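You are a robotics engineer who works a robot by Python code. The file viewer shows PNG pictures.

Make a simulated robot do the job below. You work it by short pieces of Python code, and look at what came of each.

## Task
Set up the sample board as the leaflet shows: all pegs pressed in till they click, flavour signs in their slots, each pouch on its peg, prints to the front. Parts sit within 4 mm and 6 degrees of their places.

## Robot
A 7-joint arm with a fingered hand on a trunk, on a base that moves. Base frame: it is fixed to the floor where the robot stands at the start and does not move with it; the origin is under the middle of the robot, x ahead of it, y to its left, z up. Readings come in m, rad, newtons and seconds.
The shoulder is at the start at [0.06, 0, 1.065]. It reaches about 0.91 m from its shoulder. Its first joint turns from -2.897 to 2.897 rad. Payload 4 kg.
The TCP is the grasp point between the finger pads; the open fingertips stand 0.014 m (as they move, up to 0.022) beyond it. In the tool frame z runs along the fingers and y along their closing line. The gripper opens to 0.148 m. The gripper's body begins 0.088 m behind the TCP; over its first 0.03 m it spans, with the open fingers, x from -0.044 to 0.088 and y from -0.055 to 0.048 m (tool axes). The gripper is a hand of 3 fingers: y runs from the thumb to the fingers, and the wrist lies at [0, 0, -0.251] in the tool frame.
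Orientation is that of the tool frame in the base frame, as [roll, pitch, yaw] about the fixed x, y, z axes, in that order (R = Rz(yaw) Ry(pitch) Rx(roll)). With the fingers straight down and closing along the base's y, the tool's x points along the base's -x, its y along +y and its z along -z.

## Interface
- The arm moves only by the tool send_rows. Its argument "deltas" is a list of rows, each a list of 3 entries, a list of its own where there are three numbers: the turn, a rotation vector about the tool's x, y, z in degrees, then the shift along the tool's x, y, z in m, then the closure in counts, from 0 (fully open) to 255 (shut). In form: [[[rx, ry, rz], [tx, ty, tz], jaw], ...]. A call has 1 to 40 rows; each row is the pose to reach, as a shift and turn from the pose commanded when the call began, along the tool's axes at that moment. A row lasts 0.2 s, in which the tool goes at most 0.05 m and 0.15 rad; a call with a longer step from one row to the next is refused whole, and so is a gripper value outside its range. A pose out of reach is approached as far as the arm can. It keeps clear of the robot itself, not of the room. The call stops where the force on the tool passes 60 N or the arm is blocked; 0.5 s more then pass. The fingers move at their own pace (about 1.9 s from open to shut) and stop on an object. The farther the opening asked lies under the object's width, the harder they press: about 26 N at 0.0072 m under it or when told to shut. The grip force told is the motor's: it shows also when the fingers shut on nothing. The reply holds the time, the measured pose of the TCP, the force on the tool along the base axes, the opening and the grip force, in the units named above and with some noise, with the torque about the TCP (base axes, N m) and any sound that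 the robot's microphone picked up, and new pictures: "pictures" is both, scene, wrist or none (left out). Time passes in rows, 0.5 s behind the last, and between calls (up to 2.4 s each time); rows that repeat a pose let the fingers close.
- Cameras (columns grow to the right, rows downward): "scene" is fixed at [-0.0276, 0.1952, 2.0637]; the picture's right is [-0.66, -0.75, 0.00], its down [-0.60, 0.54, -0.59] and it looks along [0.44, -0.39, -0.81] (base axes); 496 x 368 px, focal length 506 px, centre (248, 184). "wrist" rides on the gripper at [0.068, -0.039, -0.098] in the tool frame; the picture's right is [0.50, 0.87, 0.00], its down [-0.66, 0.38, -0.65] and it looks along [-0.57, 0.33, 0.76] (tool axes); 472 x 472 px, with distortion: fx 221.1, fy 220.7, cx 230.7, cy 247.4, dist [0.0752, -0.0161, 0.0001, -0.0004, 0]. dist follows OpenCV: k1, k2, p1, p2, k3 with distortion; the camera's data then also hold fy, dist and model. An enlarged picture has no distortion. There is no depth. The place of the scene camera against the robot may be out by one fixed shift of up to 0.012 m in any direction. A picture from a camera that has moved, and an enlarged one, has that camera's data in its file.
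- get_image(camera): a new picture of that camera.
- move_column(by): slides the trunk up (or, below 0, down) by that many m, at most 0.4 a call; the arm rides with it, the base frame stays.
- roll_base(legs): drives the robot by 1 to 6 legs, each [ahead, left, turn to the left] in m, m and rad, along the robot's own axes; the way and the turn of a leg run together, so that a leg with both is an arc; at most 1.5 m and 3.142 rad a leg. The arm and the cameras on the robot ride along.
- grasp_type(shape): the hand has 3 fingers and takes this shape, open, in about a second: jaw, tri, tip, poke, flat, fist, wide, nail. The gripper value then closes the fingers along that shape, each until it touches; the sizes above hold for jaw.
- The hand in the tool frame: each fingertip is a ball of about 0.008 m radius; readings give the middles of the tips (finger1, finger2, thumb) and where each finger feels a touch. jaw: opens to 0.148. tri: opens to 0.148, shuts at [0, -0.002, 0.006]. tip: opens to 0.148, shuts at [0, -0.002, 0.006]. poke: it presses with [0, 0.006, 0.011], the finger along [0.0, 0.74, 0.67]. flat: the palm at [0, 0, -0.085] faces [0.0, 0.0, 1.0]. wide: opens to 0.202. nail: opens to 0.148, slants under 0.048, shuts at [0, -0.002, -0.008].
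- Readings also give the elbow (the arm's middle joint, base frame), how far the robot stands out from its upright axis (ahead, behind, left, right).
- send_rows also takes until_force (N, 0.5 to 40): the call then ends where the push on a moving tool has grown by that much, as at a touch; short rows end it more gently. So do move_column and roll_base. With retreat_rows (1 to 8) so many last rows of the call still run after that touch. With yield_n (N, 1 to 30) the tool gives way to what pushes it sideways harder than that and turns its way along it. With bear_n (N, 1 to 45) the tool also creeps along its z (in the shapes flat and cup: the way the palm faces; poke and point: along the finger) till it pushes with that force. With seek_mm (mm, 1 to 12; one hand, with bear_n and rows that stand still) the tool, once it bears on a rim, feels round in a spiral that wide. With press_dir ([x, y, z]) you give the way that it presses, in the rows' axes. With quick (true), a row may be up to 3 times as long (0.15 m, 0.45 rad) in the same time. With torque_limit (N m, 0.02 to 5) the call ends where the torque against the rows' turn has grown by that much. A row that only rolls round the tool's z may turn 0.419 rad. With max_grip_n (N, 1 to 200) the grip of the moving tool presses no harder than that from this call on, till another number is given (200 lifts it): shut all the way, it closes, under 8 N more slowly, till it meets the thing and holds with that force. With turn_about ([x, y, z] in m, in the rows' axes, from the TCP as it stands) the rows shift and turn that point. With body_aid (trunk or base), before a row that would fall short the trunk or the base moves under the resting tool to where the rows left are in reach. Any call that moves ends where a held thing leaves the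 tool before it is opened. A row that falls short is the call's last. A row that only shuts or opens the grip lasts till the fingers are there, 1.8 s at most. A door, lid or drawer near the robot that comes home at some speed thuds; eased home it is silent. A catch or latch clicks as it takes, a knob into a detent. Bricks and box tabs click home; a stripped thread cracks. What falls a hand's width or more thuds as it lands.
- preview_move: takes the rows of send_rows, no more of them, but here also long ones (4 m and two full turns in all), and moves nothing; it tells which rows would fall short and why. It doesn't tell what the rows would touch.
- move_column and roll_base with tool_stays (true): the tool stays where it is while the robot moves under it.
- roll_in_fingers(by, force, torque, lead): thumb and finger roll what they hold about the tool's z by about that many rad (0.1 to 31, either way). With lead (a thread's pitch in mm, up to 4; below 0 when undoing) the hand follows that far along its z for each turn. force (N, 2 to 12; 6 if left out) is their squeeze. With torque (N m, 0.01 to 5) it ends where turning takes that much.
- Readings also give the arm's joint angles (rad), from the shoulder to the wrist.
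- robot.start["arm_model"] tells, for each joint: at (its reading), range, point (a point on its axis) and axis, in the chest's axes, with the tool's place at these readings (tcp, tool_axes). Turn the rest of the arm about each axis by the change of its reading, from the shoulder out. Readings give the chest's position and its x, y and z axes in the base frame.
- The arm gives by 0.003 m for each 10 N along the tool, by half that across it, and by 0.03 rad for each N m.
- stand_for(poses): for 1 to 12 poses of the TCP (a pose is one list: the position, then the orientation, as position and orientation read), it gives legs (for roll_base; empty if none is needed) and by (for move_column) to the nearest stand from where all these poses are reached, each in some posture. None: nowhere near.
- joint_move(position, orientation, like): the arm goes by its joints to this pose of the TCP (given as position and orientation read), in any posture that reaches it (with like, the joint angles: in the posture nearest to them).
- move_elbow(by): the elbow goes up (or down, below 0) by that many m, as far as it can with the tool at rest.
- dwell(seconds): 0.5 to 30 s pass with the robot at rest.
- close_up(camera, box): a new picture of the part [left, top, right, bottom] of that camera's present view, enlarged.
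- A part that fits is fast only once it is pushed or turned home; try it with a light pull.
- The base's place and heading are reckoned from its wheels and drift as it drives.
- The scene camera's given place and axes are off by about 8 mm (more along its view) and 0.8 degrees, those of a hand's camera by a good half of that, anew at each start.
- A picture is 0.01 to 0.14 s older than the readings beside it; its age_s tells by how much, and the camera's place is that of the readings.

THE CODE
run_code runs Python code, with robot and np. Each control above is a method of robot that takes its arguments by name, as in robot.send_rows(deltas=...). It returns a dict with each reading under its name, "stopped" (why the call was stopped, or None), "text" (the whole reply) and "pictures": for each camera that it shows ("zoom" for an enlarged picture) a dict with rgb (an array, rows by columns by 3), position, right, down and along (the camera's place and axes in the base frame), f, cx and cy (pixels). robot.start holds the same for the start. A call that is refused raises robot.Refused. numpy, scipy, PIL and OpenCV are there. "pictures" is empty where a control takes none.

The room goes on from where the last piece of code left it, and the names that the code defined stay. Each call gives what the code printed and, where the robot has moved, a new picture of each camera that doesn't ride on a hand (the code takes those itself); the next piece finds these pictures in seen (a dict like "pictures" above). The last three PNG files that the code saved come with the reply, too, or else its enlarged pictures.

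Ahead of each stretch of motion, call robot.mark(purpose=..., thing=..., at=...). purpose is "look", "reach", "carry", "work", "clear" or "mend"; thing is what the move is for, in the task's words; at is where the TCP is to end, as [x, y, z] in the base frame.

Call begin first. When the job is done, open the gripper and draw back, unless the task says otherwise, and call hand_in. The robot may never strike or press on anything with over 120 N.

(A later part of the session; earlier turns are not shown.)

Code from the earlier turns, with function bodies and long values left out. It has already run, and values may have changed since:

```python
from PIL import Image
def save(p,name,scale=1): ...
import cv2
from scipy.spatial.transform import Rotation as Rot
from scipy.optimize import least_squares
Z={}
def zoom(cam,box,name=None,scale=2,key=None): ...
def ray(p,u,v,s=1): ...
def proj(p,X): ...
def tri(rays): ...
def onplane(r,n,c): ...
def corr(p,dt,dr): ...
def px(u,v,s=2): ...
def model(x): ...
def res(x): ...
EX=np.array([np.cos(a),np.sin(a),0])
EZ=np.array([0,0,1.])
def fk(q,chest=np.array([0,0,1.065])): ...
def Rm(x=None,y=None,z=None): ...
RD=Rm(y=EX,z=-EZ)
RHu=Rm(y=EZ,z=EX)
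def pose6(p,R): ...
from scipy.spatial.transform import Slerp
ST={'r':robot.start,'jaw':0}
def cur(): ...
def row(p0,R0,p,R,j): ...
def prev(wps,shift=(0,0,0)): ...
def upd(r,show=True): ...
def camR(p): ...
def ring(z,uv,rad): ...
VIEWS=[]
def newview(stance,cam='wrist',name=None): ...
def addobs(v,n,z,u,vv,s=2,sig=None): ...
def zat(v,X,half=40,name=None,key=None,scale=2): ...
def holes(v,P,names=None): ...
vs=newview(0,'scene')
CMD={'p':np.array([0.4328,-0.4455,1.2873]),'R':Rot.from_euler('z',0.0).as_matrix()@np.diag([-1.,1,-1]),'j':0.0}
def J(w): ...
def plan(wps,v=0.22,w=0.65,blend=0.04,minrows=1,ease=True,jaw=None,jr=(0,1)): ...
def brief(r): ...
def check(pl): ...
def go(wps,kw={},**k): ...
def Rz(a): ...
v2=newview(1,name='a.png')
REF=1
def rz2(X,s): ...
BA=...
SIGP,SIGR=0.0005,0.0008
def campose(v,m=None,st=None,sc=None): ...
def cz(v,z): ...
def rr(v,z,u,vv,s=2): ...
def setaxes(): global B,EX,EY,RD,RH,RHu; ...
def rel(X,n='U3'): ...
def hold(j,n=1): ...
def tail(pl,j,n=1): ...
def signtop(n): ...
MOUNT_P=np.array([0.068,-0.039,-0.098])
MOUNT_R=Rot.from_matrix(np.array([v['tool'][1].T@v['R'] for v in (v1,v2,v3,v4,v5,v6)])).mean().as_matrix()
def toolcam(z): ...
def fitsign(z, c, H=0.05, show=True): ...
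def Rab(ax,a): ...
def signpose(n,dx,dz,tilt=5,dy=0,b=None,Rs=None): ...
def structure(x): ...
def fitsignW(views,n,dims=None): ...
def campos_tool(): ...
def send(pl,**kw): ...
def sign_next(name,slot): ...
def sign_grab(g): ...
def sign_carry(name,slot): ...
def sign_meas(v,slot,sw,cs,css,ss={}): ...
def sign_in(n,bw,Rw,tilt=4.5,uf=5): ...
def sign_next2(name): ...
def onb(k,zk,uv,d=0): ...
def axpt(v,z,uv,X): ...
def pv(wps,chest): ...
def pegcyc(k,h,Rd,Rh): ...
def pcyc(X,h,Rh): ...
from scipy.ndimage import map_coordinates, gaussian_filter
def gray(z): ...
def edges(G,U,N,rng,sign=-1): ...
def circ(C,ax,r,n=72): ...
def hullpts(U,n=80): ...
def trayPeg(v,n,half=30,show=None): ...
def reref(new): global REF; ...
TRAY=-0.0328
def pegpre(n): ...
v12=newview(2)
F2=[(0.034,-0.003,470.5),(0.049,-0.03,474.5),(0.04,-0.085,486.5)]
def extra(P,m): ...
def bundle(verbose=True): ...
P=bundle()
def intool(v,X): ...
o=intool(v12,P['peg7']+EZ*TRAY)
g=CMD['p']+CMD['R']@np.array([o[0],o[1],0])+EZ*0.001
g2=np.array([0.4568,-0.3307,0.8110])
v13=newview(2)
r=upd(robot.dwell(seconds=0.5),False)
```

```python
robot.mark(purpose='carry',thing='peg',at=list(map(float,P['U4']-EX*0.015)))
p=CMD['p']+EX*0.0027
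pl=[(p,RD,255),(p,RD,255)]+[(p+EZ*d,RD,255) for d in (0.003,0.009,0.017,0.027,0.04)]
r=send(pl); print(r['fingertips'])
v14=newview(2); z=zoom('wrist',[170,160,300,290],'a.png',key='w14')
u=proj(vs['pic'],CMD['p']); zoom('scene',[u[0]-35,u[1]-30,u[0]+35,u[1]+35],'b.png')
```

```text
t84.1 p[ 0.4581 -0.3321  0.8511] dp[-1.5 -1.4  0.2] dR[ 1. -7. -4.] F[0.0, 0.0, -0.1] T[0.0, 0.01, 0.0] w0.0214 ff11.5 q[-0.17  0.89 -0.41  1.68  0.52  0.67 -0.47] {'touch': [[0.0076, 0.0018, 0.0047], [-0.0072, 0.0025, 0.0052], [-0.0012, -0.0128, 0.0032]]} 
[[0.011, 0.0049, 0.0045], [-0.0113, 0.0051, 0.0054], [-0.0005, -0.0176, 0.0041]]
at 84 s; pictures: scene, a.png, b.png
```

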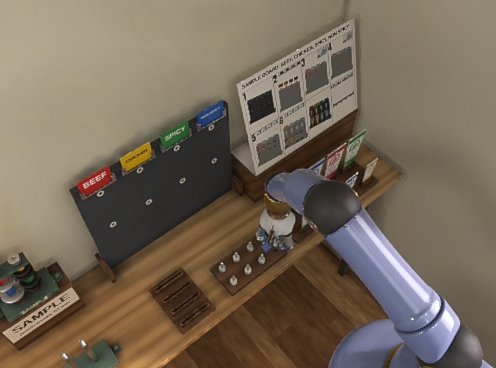

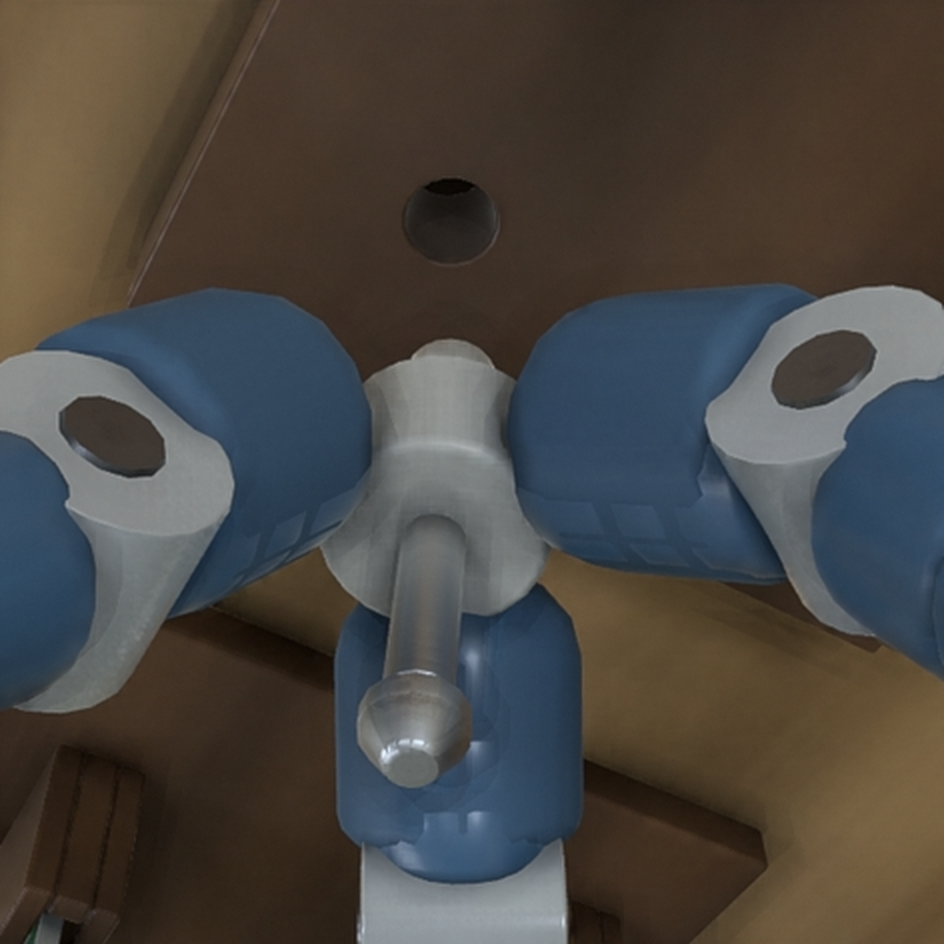

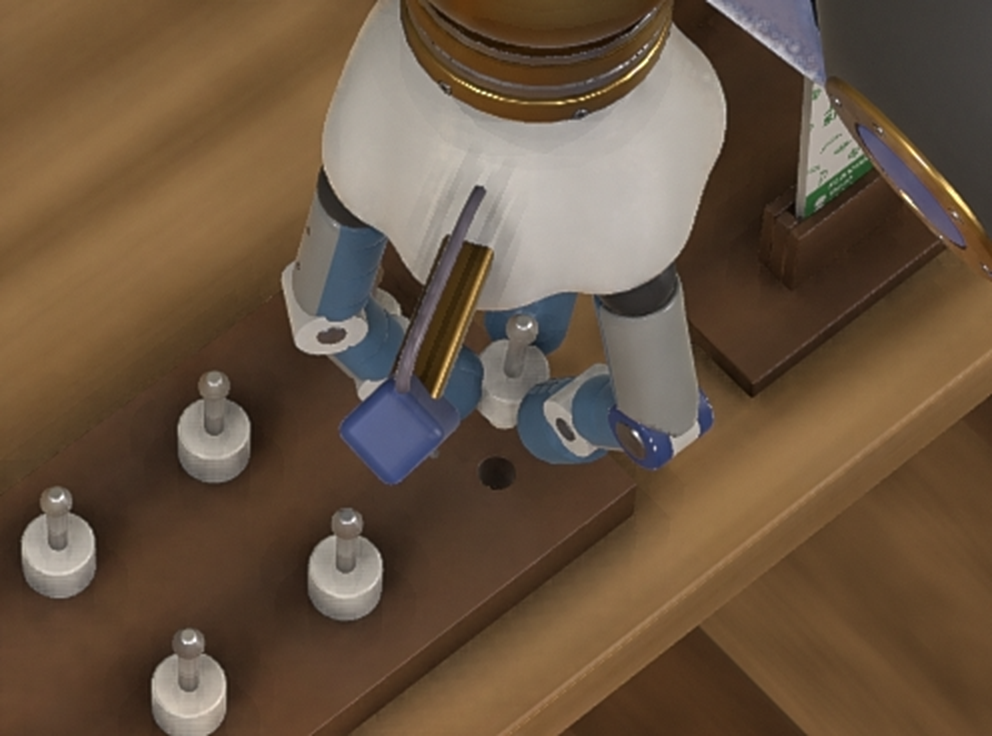

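```python
PM=dict(H=0.011,K=0.033,T=0.0378,L=0.011,rs=0.0034,rk=0.004,rt=0.0019,rm=0.0025,rc=0.009)
def rgbS(z): return [gaussian_filter(np.asarray(z['rgb'])[...,c].astype(float),0.7) for c in range(3)]
def cedges(C,U,N,rng):
    s=np.arange(-rng,rng+0.01,0.25); Q=U[:,None,:]+N[:,None,:]*s[None,:,None]
    D=np.sqrt(sum((np.gradient(map_coordinates(G,[Q[...,1]-0.5,Q[...,0]-0.5],order=1,mode='nearest'),axis=1)*4)**2 for G in C))
    k=np.clip((D*np.exp(-0.5*(s/rng/0.9)**2)).argmax(1),1,len(s)-2); i=np.arange(len(U)); a,b,c=D[i,k-1],D[i,k],D[i,k+1]
    return s[k]+0.25*np.clip(0.5*(a-c)/(a-2*b+c-1e-9),-1,1),b,D
def pegpts(q,c,ax,M,shank=True,free=False):
    u=q['position']-c; u=u-ax*(u@ax); u/=np.linalg.norm(u); w=np.cross(ax,u); A=[];Bq=[];lab=[]
    def arc(s,r,ph,l):
        for sg in(1,-1):
            t=np.radians(ph)*sg
            for dt,o in((0,A),(0.02,Bq)): o.append(c+ax*s+r*(np.outer(np.cos(t+dt),u)+np.outer(np.sin(t+dt),w)))
            lab.extend([l]*len(t))
    if shank: arc(-M['L'],M['rs'],np.linspace(4,50,7),0)
    arc(0,M['rc'],np.linspace(24,40,7),1); arc(M['H']-0.0002,M['rc'],np.linspace(112,155,14),2)
    arc(M['K'],M['rk'],np.linspace(75,115,8),3); arc(M['T'],M['rt'],np.linspace(110,178,8),4)
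    for sg in(1,-1):
        s=np.linspace(M['H']+0.006,M['K']-0.008,7)[:,None]; A.append(c+ax*s+sg*w*M['rm']); Bq.append(c+ax*(s+1e-4)+sg*w*M['rm']); lab.extend([5]*7)
    U=proj(q,np.concatenate(A)); T=proj(q,np.concatenate(Bq))-U; N=np.c_[T[:,1],-T[:,0]]; return U,N/np.linalg.norm(N,axis=1)[:,None],np.array(lab)
def draw(z,U,name,U2=None):
    im=cv2.resize(np.asarray(z['rgb']).astype(np.uint8),None,fx=2,fy=2,interpolation=cv2.INTER_CUBIC)
    for p in U: cv2.circle(im,tuple(np.round(p*2-.5).astype(int)),1,(255,0,0),-1)
    if U2 is not None:
        for p in U2: cv2.circle(im,tuple(np.round(p*2-.5).astype(int)),1,(0,255,0),-1)
    Image.fromarray(im).save(name)
def efit(fn,x0,C,prior,rngs=(5,3,2,2)):
    x=np.array(x0,float)
    for rng in rngs:
        U,N,lab=fn(x); off,st,_=cedges(C,U,N,rng); E=U+N*off[:,None]; wt=np.clip(st/6,0,1)
        s=least_squares(lambda y:np.r_[wt*((fn(y)[0]-E)*N).sum(1)/0.4,prior(y)],x,loss='cauchy',f_scale=1.5,x_scale=1e-3); x=s.x
    return x,s,E,lab
z=Z['w13']; q=cz(v13,z); c0=P['peg7']+EZ*TRAY
keys=['H','K','T','rk','rt','rm']
def fn(x): M=dict(PM); M.update(zip(keys,x[2:])); return pegpts(q,c0+np.array([x[0],x[1],0]),EZ,M,False)
x,s,E,lab=efit(fn,np.r_[0,0,[PM[k] for k in keys]],rgbS(z),lambda y:y[:2]/0.002); print(x*1000,np.median(np.abs(s.fun)))
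draw(z,fn(x)[0],'a.png',E)
```

```text
[-0.5229 -0.043  11.6545 33.6193 39.1202  3.7857  0.7228  2.4937] 0.33626293754638703
at 84 s; pictures: a.png
```

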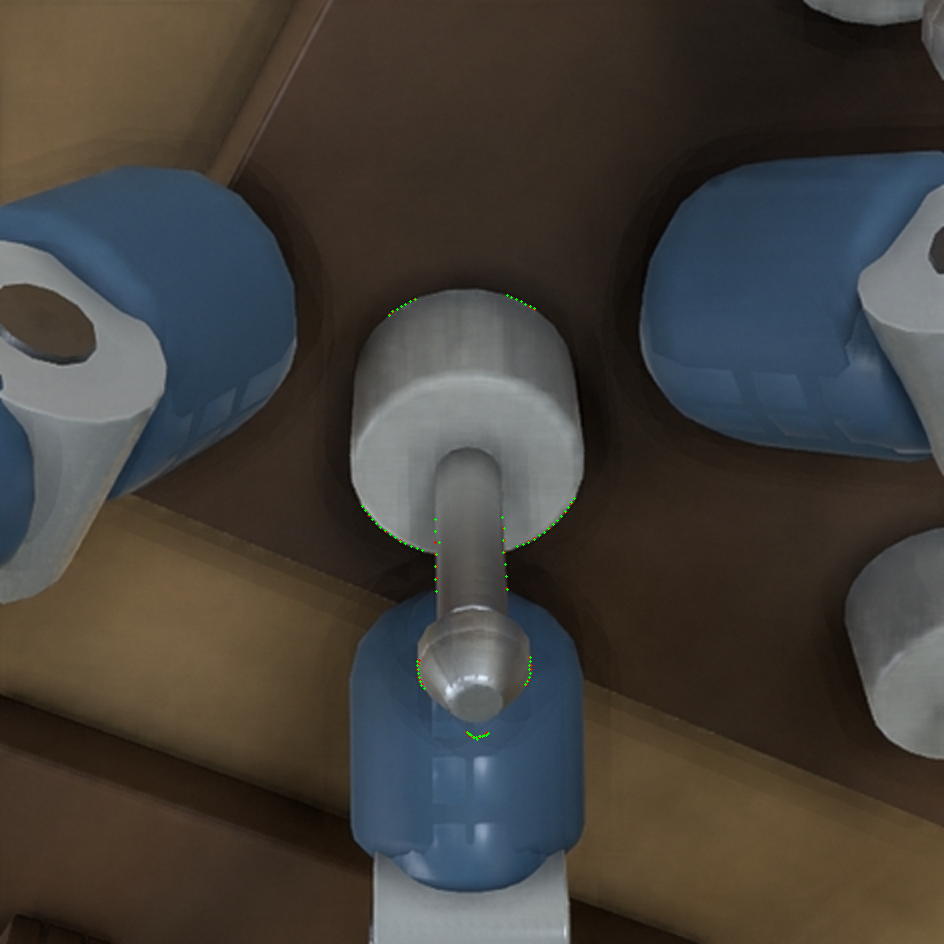

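```python
PM.update(H=0.0116,K=0.0335,rk=0.0038,T=0.0365,rt=0.0016)
x,s,E,lab=efit(fn,np.r_[-0.0005,0,[PM[k] for k in keys]],rgbS(z),lambda y:np.r_[y[:2]/0.002,(y[6]-0.0016)/0.0001],rngs=(4,2,2)); print(x*1000,np.median(np.abs(s.fun)))
draw(z,fn(x)[0],'a.png',E); PM.update(zip(keys,x[2:]))
def pegstate(x): 
    ax=np.array([x[3],x[4],-1.]); ax/=np.linalg.norm(ax); return x[:3]-ax*0.009,ax
def fitpeg(z,x0=None,name='a.png',freeL=False):
    q=toolcam(z); C=rgbS(z); Gm=np.sqrt(sum(np.hypot(*np.gradient(gaussian_filter(G,0.8)))**2 for G in C))
    def fn(x):
        M=dict(PM)
        if freeL: M['L']=x[5]; M['rs']=x[6]
        return pegpts(q,*pegstate(x),M)
    ex=[PM['L'],PM['rs']] if freeL else []
    best=None; Gy,Gx=zip(*[np.gradient(gaussian_filter(G,0.8)) for G in C])
    def score(U,N):
        co=[U[...,1]-.5,U[...,0]-.5]
        return np.sqrt(sum((map_coordinates(gx,co,order=1)*N[:,0]+map_coordinates(gy,co,order=1)*N[:,1])**2 for gx,gy in zip(Gx,Gy))).clip(0,10).sum(-1)
    D=np.mgrid[-20:21:2,-20:21:2].reshape(2,-1).T; base=np.array([0,-0.002,0.005]) if x0 is None else x0[:3]
    for a in np.arange(-0.2,0.21,0.02):
        for b in np.arange(-0.2,0.21,0.02):
            U,N,_=fn(np.r_[base,a,b,ex]); sc=score(U[None]+D[:,None,:],N); k=sc.argmax()
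            if best is None or sc[k]>best[0]: best=(sc[k],a,b,D[k])
    _,a,b,d=best; o,dr=ray(q,*(proj(q,base)+d)); X=onplane((o,dr),[0,0,1.],base[2])
    x,s,E,lab=efit(fn,np.r_[X,a,b,ex],C,lambda y:np.r_[y[0]/0.0007,(y[2]-0.005)/0.003],rngs=(4,3,2,2))
    draw(z,fn(x)[0],name,E); c,ax=pegstate(x)
    print('peg in hand: collar back',np.round(c*1000,1),'tilt deg',np.round(np.degrees(x[3:5]),1),'res',round(float(np.median(np.abs(s.fun))),2),x[5:]*1000)
    return c,ax,x
c,ax,x=fitpeg(Z['w14'],name='b.png',freeL=True)
```

```text
[-0.5264 -0.045  11.6541 33.6284 36.7801  3.7834  1.7634  2.4956] 0.32342498096688016
peg in hand: collar back [-0.2 -2.2 13.9] tilt deg [-1.2 -3.5] res 0.46 [11.2816  4.0774]
at 84 s; pictures: a.png, b.png
```

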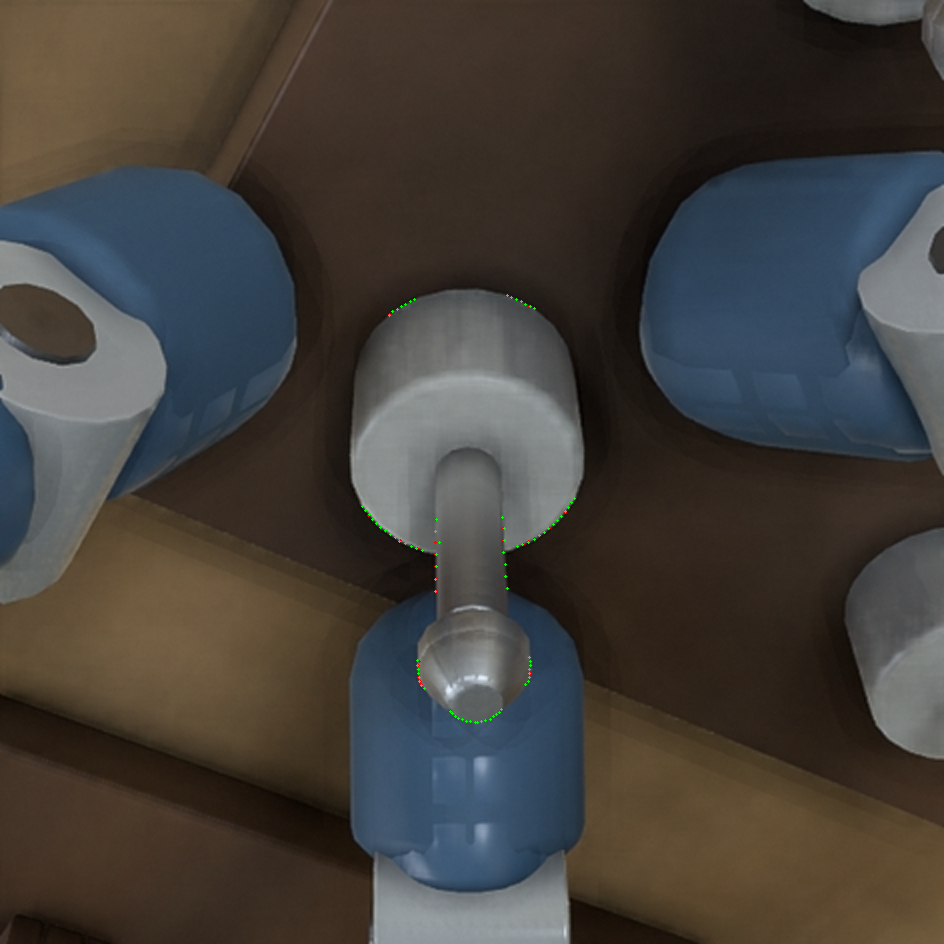

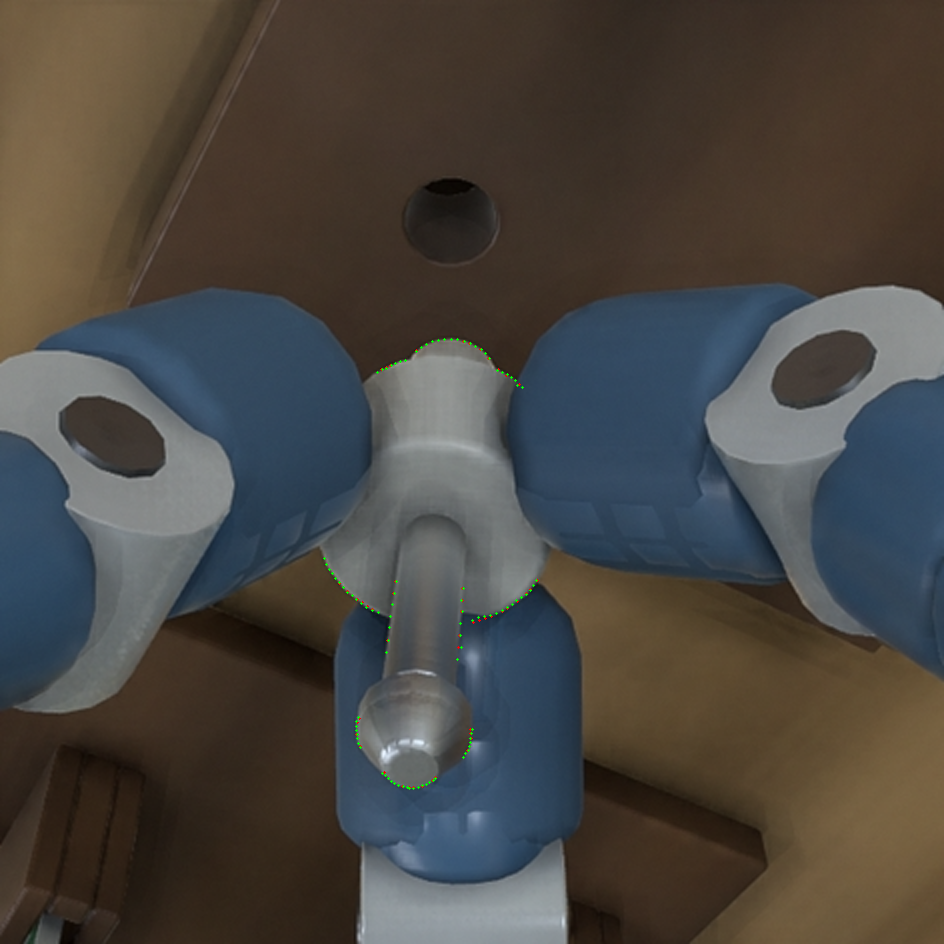

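```python
PM.update(L=0.0113,rs=0.004)
def align(ax):
    k=np.cross(ax,[0,0,-1.]); s=np.linalg.norm(k); return Rot.from_rotvec(k/s*np.arcsin(s)).as_matrix() if s>1e-9 else np.eye(3)
def pegpose(X,c,ax,gap):
    R=RHu@align(ax); return X-EX*gap-R@c,R
def peg_carry(h,c,ax,pre=[]):
    p1,R1=pegpose(BA['P'][h],c,ax,0.032)
    robot.mark(purpose='carry',thing='peg',at=list(map(float,pegpose(BA['P'][h],c,ax,0)[0])))
    pl=plan(pre+[(p1-EX*0.03,R1),(p1,R1)],v=0.2,blend=0.025); assert check(pl); r=send(pl); print(r['fingertips']); return r
r=peg_carry('U4',c,ax,pre=[(CMD['p']+EZ*0.02,RD)])
v15=newview(2,name='b.png'); print(holes(v15,BA['P'])); z=zoom('wrist',[170,160,300,290],key='wH'); c,ax,x=fitpeg(z)
```

```text
t87.5 p[ 0.6666 -0.3298  1.1055] dp[-0.2 -0.7  1.5] dR[-2. -4.  0.] F[0.4, 1.0, -0.2] T[-0.03, 0.03, 0.0] w0.0201 ff10.8 q[ 0.72  0.93  0.81  1.87 -0.05 -0.94 -0.6 ] {'touch': [[0.0055, 0.003, 0.0045], [-0.0061, 0.0032, 0.0048], [0.0003, -0.0124, 0.0043]]} 
[[0.0112, 0.0062, 0.0046], [-0.01, 0.0058, 0.0041], [-0.0005, -0.0176, 0.0041]]
[]
peg in hand: collar back [-0.3 -2.6 14.3] tilt deg [ 1.1 -3.6] res 0.62 []
at 88 s; pictures: scene, b.png, a.png
```

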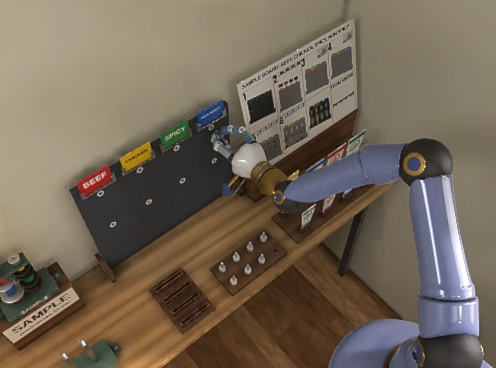

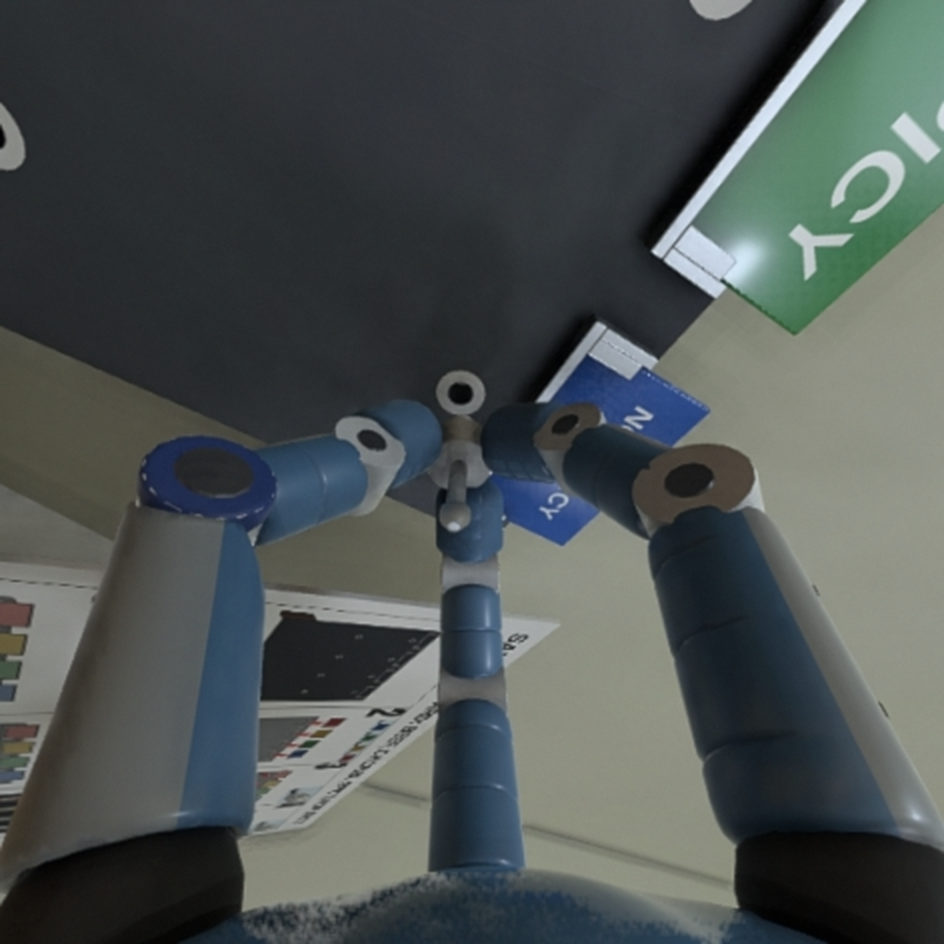

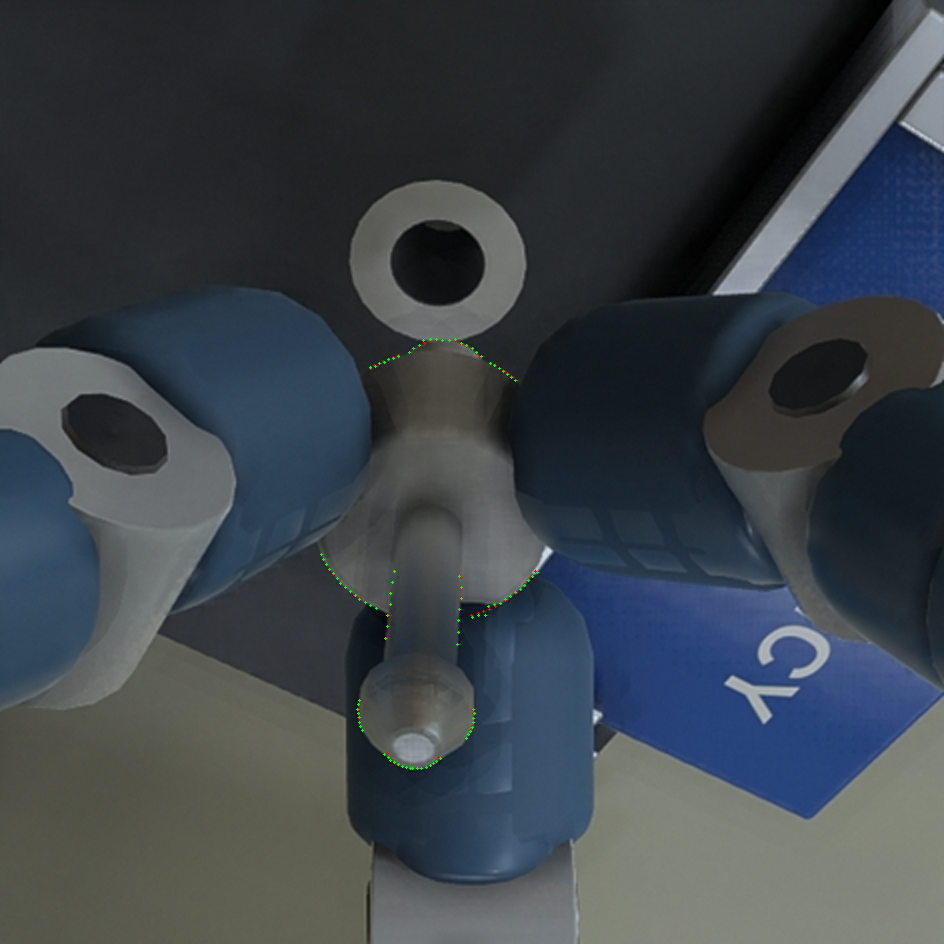

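```python
RING=[0.008,0.00425]
def fitring(v,z,h,free=False,name=None):
    q=cz(v,z); X0=BA['P'][h]; C=rgbS(z)
    u=q['position']-X0; u=u-EX*(u@EX); u/=np.linalg.norm(u); w=np.cross(EX,u)
    def fn(x):
        X=X0+B@x[:3]; A=[];Bq=[]
        for r_,ph in ((x[3],np.linspace(-135,135,46)),(x[4],np.linspace(-180,172,40))):
            t=np.radians(ph)
            for dt,o in((0,A),(0.02,Bq)): o.append(X+r_*(np.outer(np.cos(t+dt),u)+np.outer(np.sin(t+dt),w)))
        U=proj(q,np.concatenate(A)); T=proj(q,np.concatenate(Bq))-U; N=np.c_[T[:,1],-T[:,0]]; return U,N/np.linalg.norm(N,axis=1)[:,None],None
    U,N,_=fn(np.r_[0,0,0,RING]); G=gray(z); sg=np.r_[np.ones(46),-np.ones(40)]*np.sign((N[0]*(U[0]-proj(q,X0))).sum())
    D=np.mgrid[-30:31,-30:31].reshape(2,-1).T; f=lambda Q:map_coordinates(G,[Q[...,1]-.5,Q[...,0]-.5],order=1)
    sc=((f(U[None]+D[:,None]-2*N)-f(U[None]+D[:,None]+2*N))*sg).clip(-40,40).sum(1); d=D[sc.argmax()]
    X=onplane(ray(q,*(proj(q,X0)+d)),EX,EX@X0)
    pr=(lambda y:np.r_[y[0]/1e-5]) if free else (lambda y:np.r_[y[0]/0.001,(y[3]-RING[0])/0.00002,(y[4]-RING[1])/0.0001])
    x,s,E,_=efit(fn,np.r_[(X-X0)@B,RING],C,pr,rngs=(3,2,2))
    if name: draw(z,fn(x)[0],name,E)
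    print('ring',h,np.round(x*1000,2),'res',round(float(np.median(np.abs(s.fun))),2)); X=X0+B@x[:3]
    addobs(v,h,z,*proj(q,X),s=1,sig=0.4); return X
fitring(v2,Z['w2_b'],'U3',free=True); fitring(v15,Z['wH'],'U4',free=True)
z=zoom('wrist',[270,90,400,220],'b.png',key='w15s')
Xh=fitring(v15,Z['wH'],'U4',name='a.png'); print(intool(v15,Xh))
```

```text
ring U3 [-0.   -0.08 -0.17  8.49  4.5 ] res 0.29
ring U4 [-0.   -0.99 -0.14  8.55  4.56] res 0.32
ring U4 [-0.5  -0.75 -0.24  8.52  4.55] res 0.34
[-0.0001 -0.0026  0.0456]
at 88 s; pictures: b.png, a.png
```

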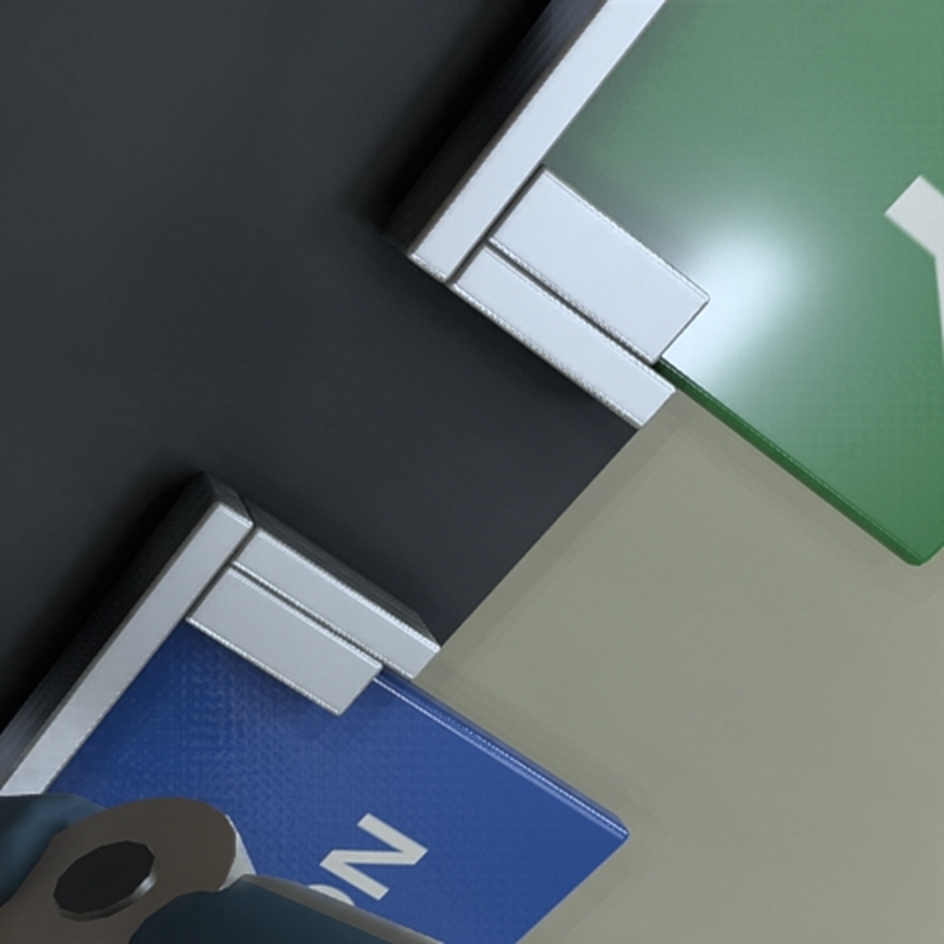

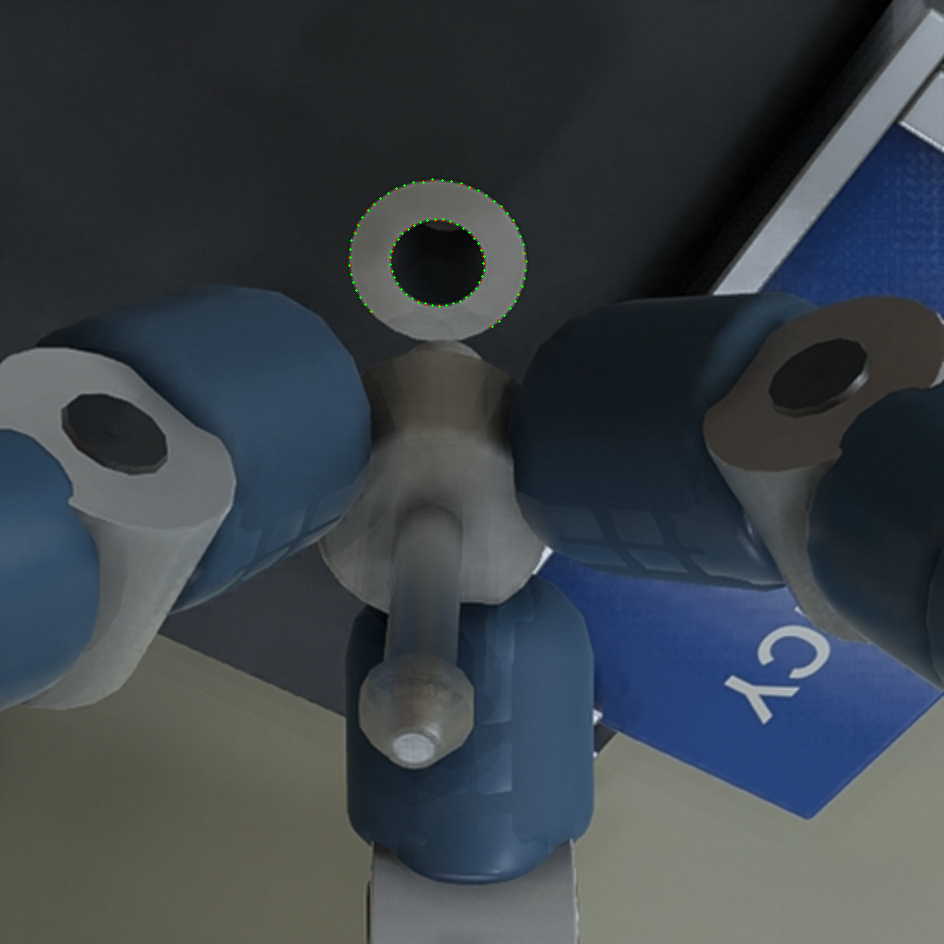

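```python
RING=[0.0085,0.00452]
Xh=fitring(v15,Z['wH'],'U4'); Xt=intool(v15,Xh); print(Xt)
def peg_in(Xt,c,ax,uf=12,over=0.004):
    Xw=CMD['p']+CMD['R']@Xt
    w=[pegpose(Xw,c,ax,g) for g in (0.016,-over)]
    robot.mark(purpose='work',thing='peg',at=list(map(float,pegpose(Xw,c,ax,0)[0])))
    pl=plan(w,v=0.02,blend=0.002,ease=False); assert check(pl)
    r=send(pl,until_force=uf); print(r['fingertips'],'gap cmd',round((Xw-CMD['p']-CMD['R']@c)@EX*1000,1),'meas',round((Xw-cur()[0]-CMD['R']@c)@EX*1000,1)); return r,Xw
r,Xw=peg_in(Xt,c,ax)
z=zoom('wrist',[170,160,300,290],'a.png',key='wH'); u=proj(vs['pic'],Xw); zoom('scene',[u[0]-30,u[1]-30,u[0]+30,u[1]+30],'b.png')
```

```text
ring U4 [-0.8  -0.61 -0.3   8.5   4.54] res 0.33
[ 0.0001 -0.0027  0.0453]
t89.7 p[ 0.696  -0.3316  1.1039] dp[-5.7 -0.3  1.3] dR[-2. -5. -1.] F[-12.2, 0.4, 0.2] T[0.0, 0.07, -0.03] w0.0203 ff11.0 q[ 0.69  0.98  0.8   1.74 -0.12 -0.84 -0.57] {'touch': [[0.0059, 0.0021, 0.005], [-0.0063, 0.0019, 0.0042], [-0.0004, -0.013, 0.0037]]} 
[[0.0116, 0.0055, 0.0049], [-0.0099, 0.005, 0.0044], [-0.0005, -0.0176, 0.0041]] gap cmd -3.6 meas 1.6
at 90 s; pictures: scene, a.png, b.png
```

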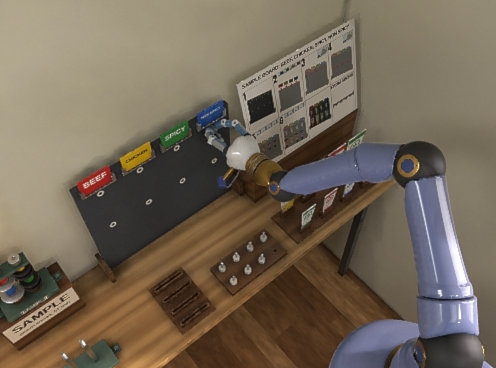

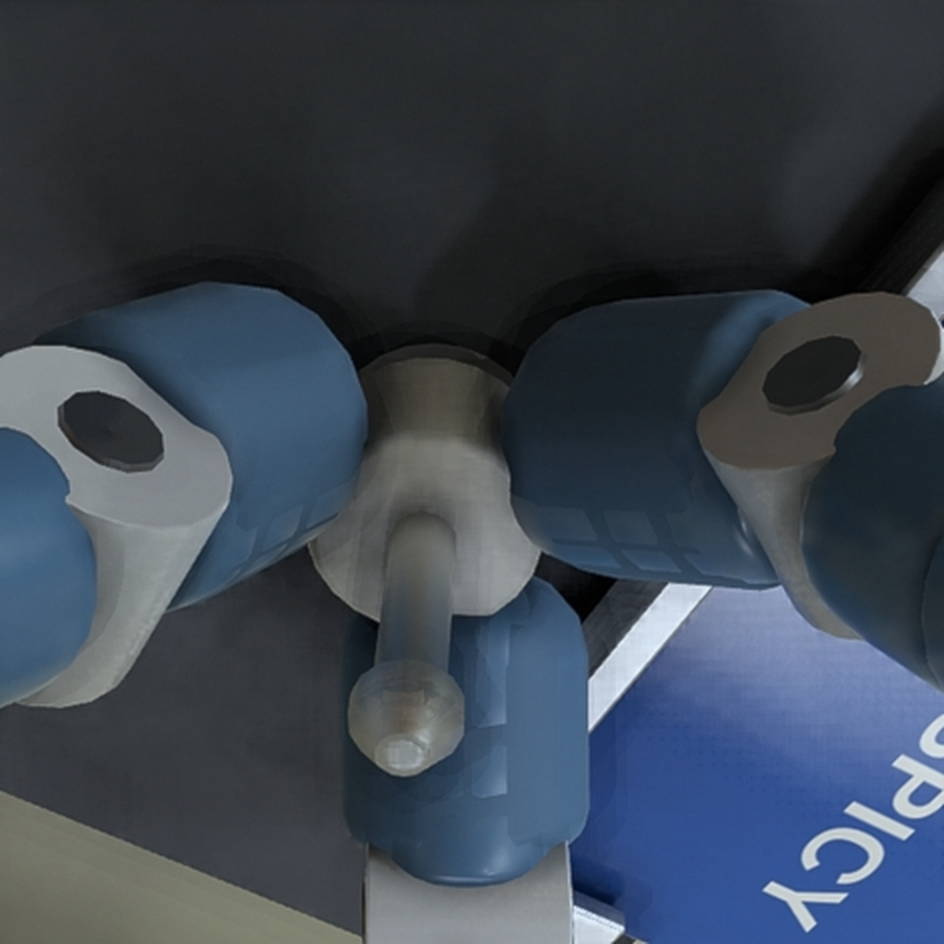

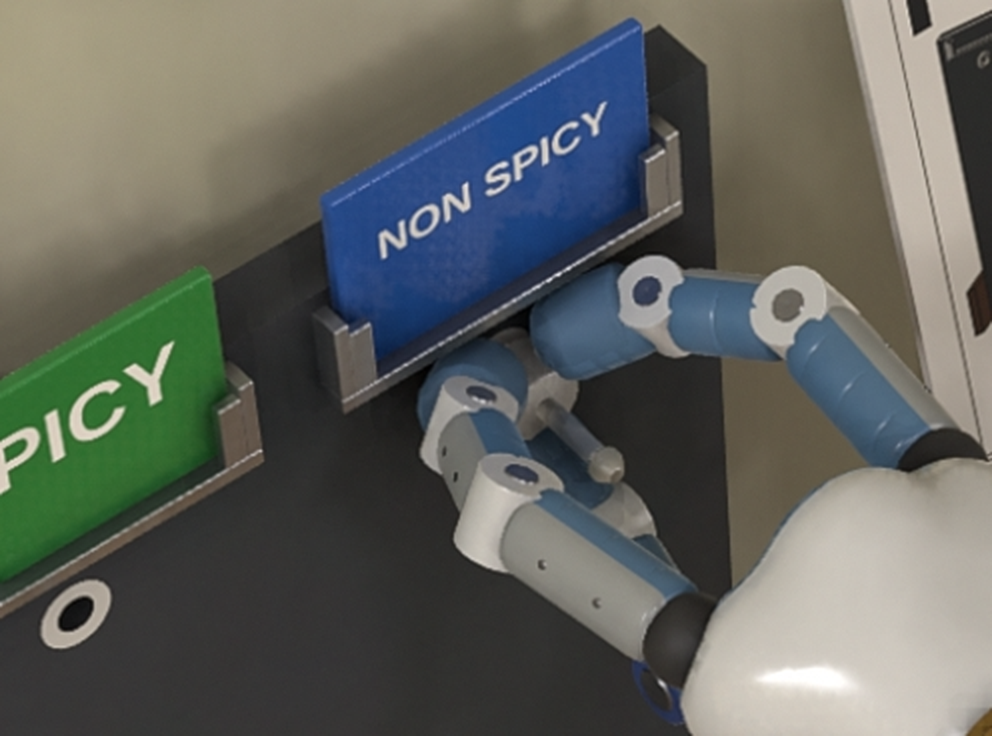

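```python
pl=plan([(CMD['p']+EX*0.005,CMD['R'])],v=0.007,ease=False); r=send(pl,until_force=15); print(r['fingertips'],'meas gap',round((Xw-cur()[0]-CMD['R']@c)@EX*1000,1)); print(r['text'])
z=zoom('wrist',[170,160,300,290],'a.png',key='wH')
```

```text
t90.9 p[ 0.699  -0.3315  1.1044] dp[-7.2  0.   1.4] dR[-2. -7. -1.] F[-13.4, -0.9, 1.5] T[0.0, -0.04, -0.01] w0.0213 ff10.6 q[ 0.68  0.99  0.8   1.72 -0.12 -0.83 -0.57] {'touch': [[0.006, 0.0048, 0.0068], [-0.0065, 0.0035, 0.0056], [-0.0003, -0.013, 0.0042]], 'heard': 'snap'} 
[[0.01, 0.0051, 0.0037], [-0.0111, 0.0051, 0.004], [-0.0005, -0.0176, 0.0041]] meas gap -1.4
t: 90.9
position: [0.699, -0.3315, 1.1044]
orientation: [1.627, 0.001, 1.553]
ft_force: [-13.4, -0.9, 1.5]
wrist_torque: [0.0, -0.04, -0.01]
grip_width: 0.0213
finger_force: 10.6
shape: jaw
fingertips: [[0.01, 0.0051, 0.0037], [-0.0111, 0.0051, 0.004], [-0.0005, -0.0176, 0.0041]]
touch: [[0.006, 0.0048, 0.0068], [-0.0065, 0.0035, 0.0056], [-0.0003, -0.013, 0.0042]]
joint angles: [0.684, 0.988, 0.796, 1.719, -0.119, -0.831, -0.572]
elbow: [0.2174, -0.4359, 1.3154]
joints allow a turn about the tool's z of: [5.236, -5.061]
trunk travel left (down, up): [-0.584, 0.006]
robot x, y, heading: [-0.0928, -0.2687, 0.007]
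stands out: [0.806, 0.344, 0.327, 0.327]
chest position: [-0.0924, -0.2694, 1.1482]
chest axes: [[1.0, 0.0022, 0.0017], [-0.0022, 1.0, 0.0], [-0.0017, 0.0, 1.0]]
heard: snap
at 91 s; pictures: scene, a.png
```

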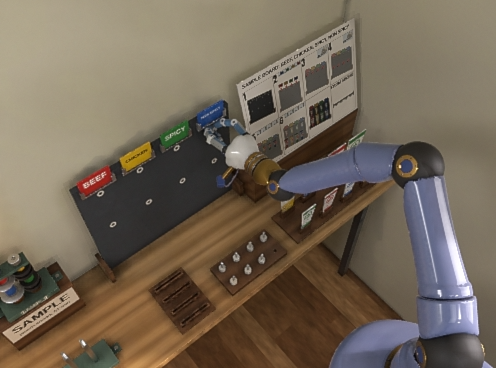

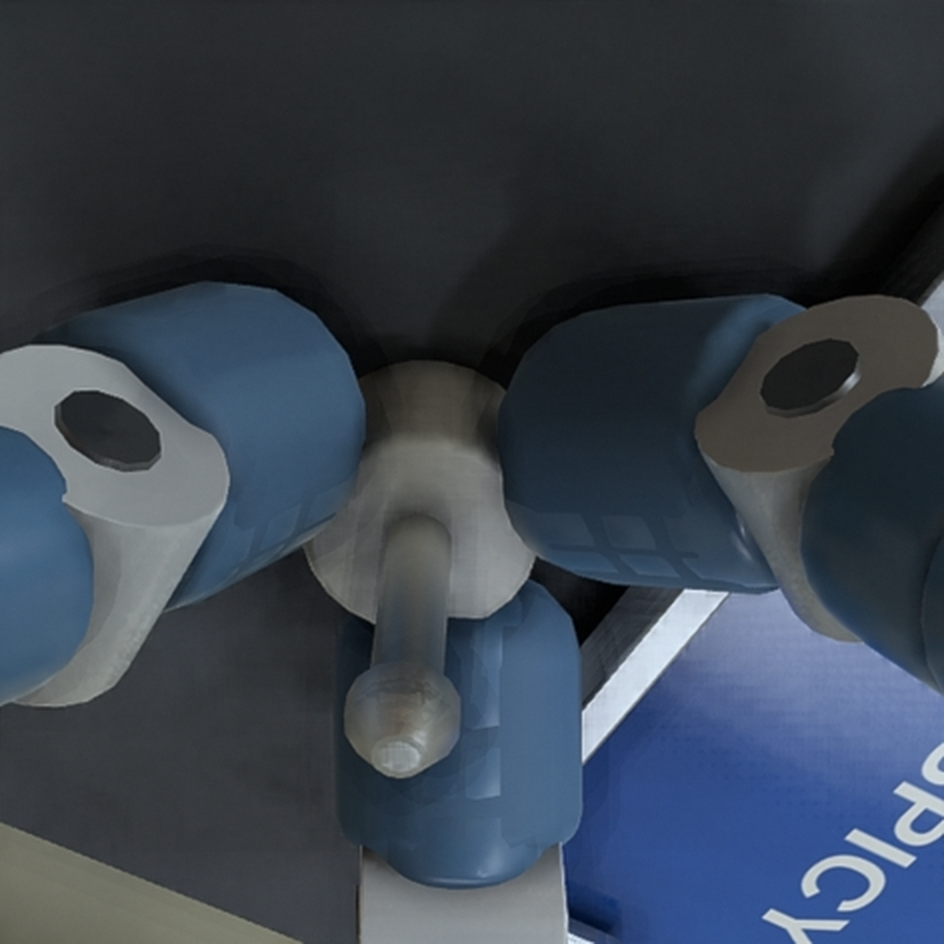

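```python
def send(pl,**kw):
    p0,R0=CMD['p'].copy(),CMD['R'].copy()
    rows=[row(p0,R0,p,R,j) for p,R,j in pl]
    r=robot.send_rows(deltas=rows,**kw); upd(r,False)
    CMD['p'],CMD['R'],CMD['j']=pl[-1][0].copy(),pl[-1][1].copy(),pl[-1][2]; ST['jaw']=CMD['j']
    brief({k:v for k,v in r.items() if not k.startswith('joints allow') and not k.startswith('stopped in row')})
    pm=(cur()[0]+2*campos_tool()[0])/3; F=np.array(r['ft_force']); zt=CMD['R'][:,2]; loaded=np.linalg.norm(F)>2.5
    if loaded: pm=pm-0.00015*F-0.00025*(F@zt)*zt
    if 'bear_n' in kw or 'yield_n' in kw or 'short' in r['text']:
        CMD['p']=pm; CMD['var']=np.eye(3)*0.6e-3**2
        if np.linalg.norm(Rot.from_matrix(cur()[1]@CMD['R'].T).as_rotvec())>0.02: CMD['R']=cur()[1]
    elif r['stopped']:
        Q=[(p0,R0)]+[(a[0],a[1]) for a in pl]; best=None
        for (a,Ra),(b,Rb) in zip(Q[:-1],Q[1:]):
            d=b-a; t=np.clip((pm-a)@d/(d@d+1e-12),0,1); x=a+t*d; e=np.linalg.norm(x-pm)
            if best is None or e<best[0]: best=(e,x,Slerp([0,1],Rot.from_matrix([Ra,Rb]))(t).as_matrix(),d/(np.linalg.norm(d)+1e-12))
        CMD['p'],CMD['R']=best[1],best[2]; CMD['var']=CMD['var']+np.outer(best[3],best[3])*0.7e-3**2
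        if best[0]>0.003: CMD['p']=pm; print('off path',best[0])
    elif not loaded:
        V=CMD['var']+np.eye(3)*0.3e-3**2; K=V@np.linalg.inv(V+np.eye(3)*0.6e-3**2); CMD['p']=CMD['p']+K@(pm-CMD['p']); CMD['var']=(np.eye(3)-K)@V
    return r
def pull(d):
    p=CMD['p'].copy(); robot.mark(purpose='work',thing='peg',at=list(map(float,p-EX*d)))
    return send([(p-EX*d*k,CMD['R'].copy(),255) for k in (0.45,0.8,1)])
r=pull(0.0095); print('meas gap',round((Xw-cur()[0]-CMD['R']@c)@EX*1000,1))
z=zoom('wrist',[170,160,300,290],'a.png',key='wH')
```

```text
t91.8 p[ 0.6977 -0.3308  1.1036] dp[1.9 0.4 0.5] dR[-2. -7. -3.] F[3.1, -0.4, 1.0] T[0.0, -0.09, -0.05] w0.0224 ff11.3 q[ 0.69  0.98  0.8   1.74 -0.12 -0.84 -0.57] {'touch': [[0.0061, 0.0022, 0.0053], [-0.0058, 0.0019, 0.0044], [0.0008, -0.0136, 0.0036]]} 
meas gap -0.0
at 92 s; pictures: scene, a.png
```

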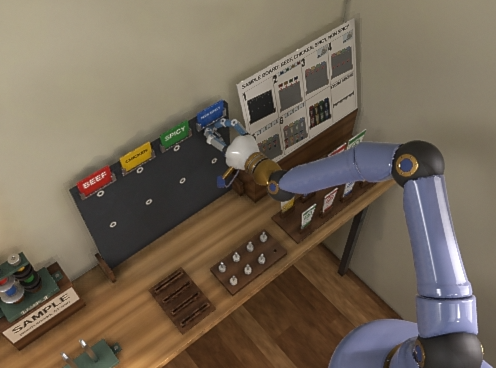

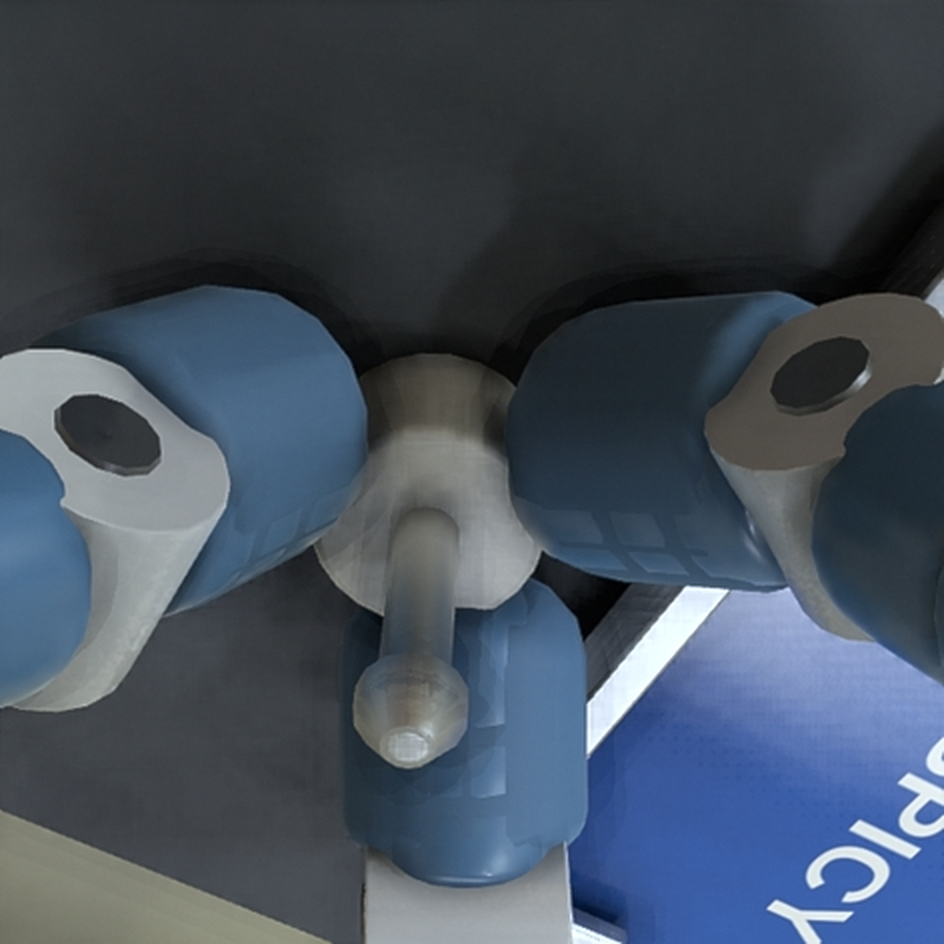

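```python
ZG=0.0145
def peg_release():
    p,R=CMD['p'].copy(),CMD['R'].copy(); p=p+EX*0.001-EZ*0.0013; j=J(0.027)
    robot.mark(purpose='clear',thing='peg',at=list(map(float,p-EX*0.045)))
    return send([(p,R,j),(p,R,j)]+[(p-EX*d,R,j) for d in (0.005,0.018,0.034,0.045)])
def peg_reach(n):
    g=BA['P'][n]+EZ*(TRAY+ZG)+EX*0.0022
    robot.mark(purpose='reach',thing='peg',at=list(map(float,g)))
    pl=plan([(CMD['p']-EX*0.03,CMD['R']),(g+EZ*0.065,RD),(g+EZ*0.004,RD)],v=0.2,blend=0.025,jaw=J(0.036),jr=(0,0.4)); assert check(pl)
    r=send(pl); v=newview(2); print(trayPeg(v,n,show='a.png')); return v
def peg_offset(v,n):
    x,y,_=v['obs'][n]; t=toolcam(v['pic']); d=camR(t)@np.array([x,y,1]); zk=intool(v,BA['P'][n])[2]
    o=t['position']+d*(zk-t['position'][2])/d[2]; up=camR(t)@camR(cz(v,v['pic'])).T@EZ; o=o+up*TRAY; print('peg base in tool',np.round(o*1000,1)); return o
r=peg_release(); v=newview(2); z=zoom('wrist',[170,140,300,270],'b.png')
v=peg_reach('peg6'); o=peg_offset(v,'peg6')
```

```text
t93.4 p[ 0.6511 -0.33    1.1011] dp[-0.7 -0.4 -0.7] dR[-2. -7. -1.] F[0.6, -0.1, 0.4] T[-0.01, 0.02, 0.02] w0.0278 ff0.0 q[ 0.76  0.92  0.82  1.92 -0.12 -0.94 -0.56] {} 
t97.0 p[ 0.4625 -0.2792  0.8134] dp[ 1.1  0.9 -1.8] dR[-0. -1.  0.] F[0.2, 0.1, 0.5] T[-0.01, -0.02, -0.01] w0.0355 ff0.2 q[-0.33  1.01 -0.5   1.65  0.71  0.67 -0.5 ] {} 
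('peg6', array([0., 1.]), np.float64(0.41), np.float64(-0.05))
peg base in tool [-1.5 -3.8 17.4]
at 97 s; pictures: scene, b.png, a.png
```

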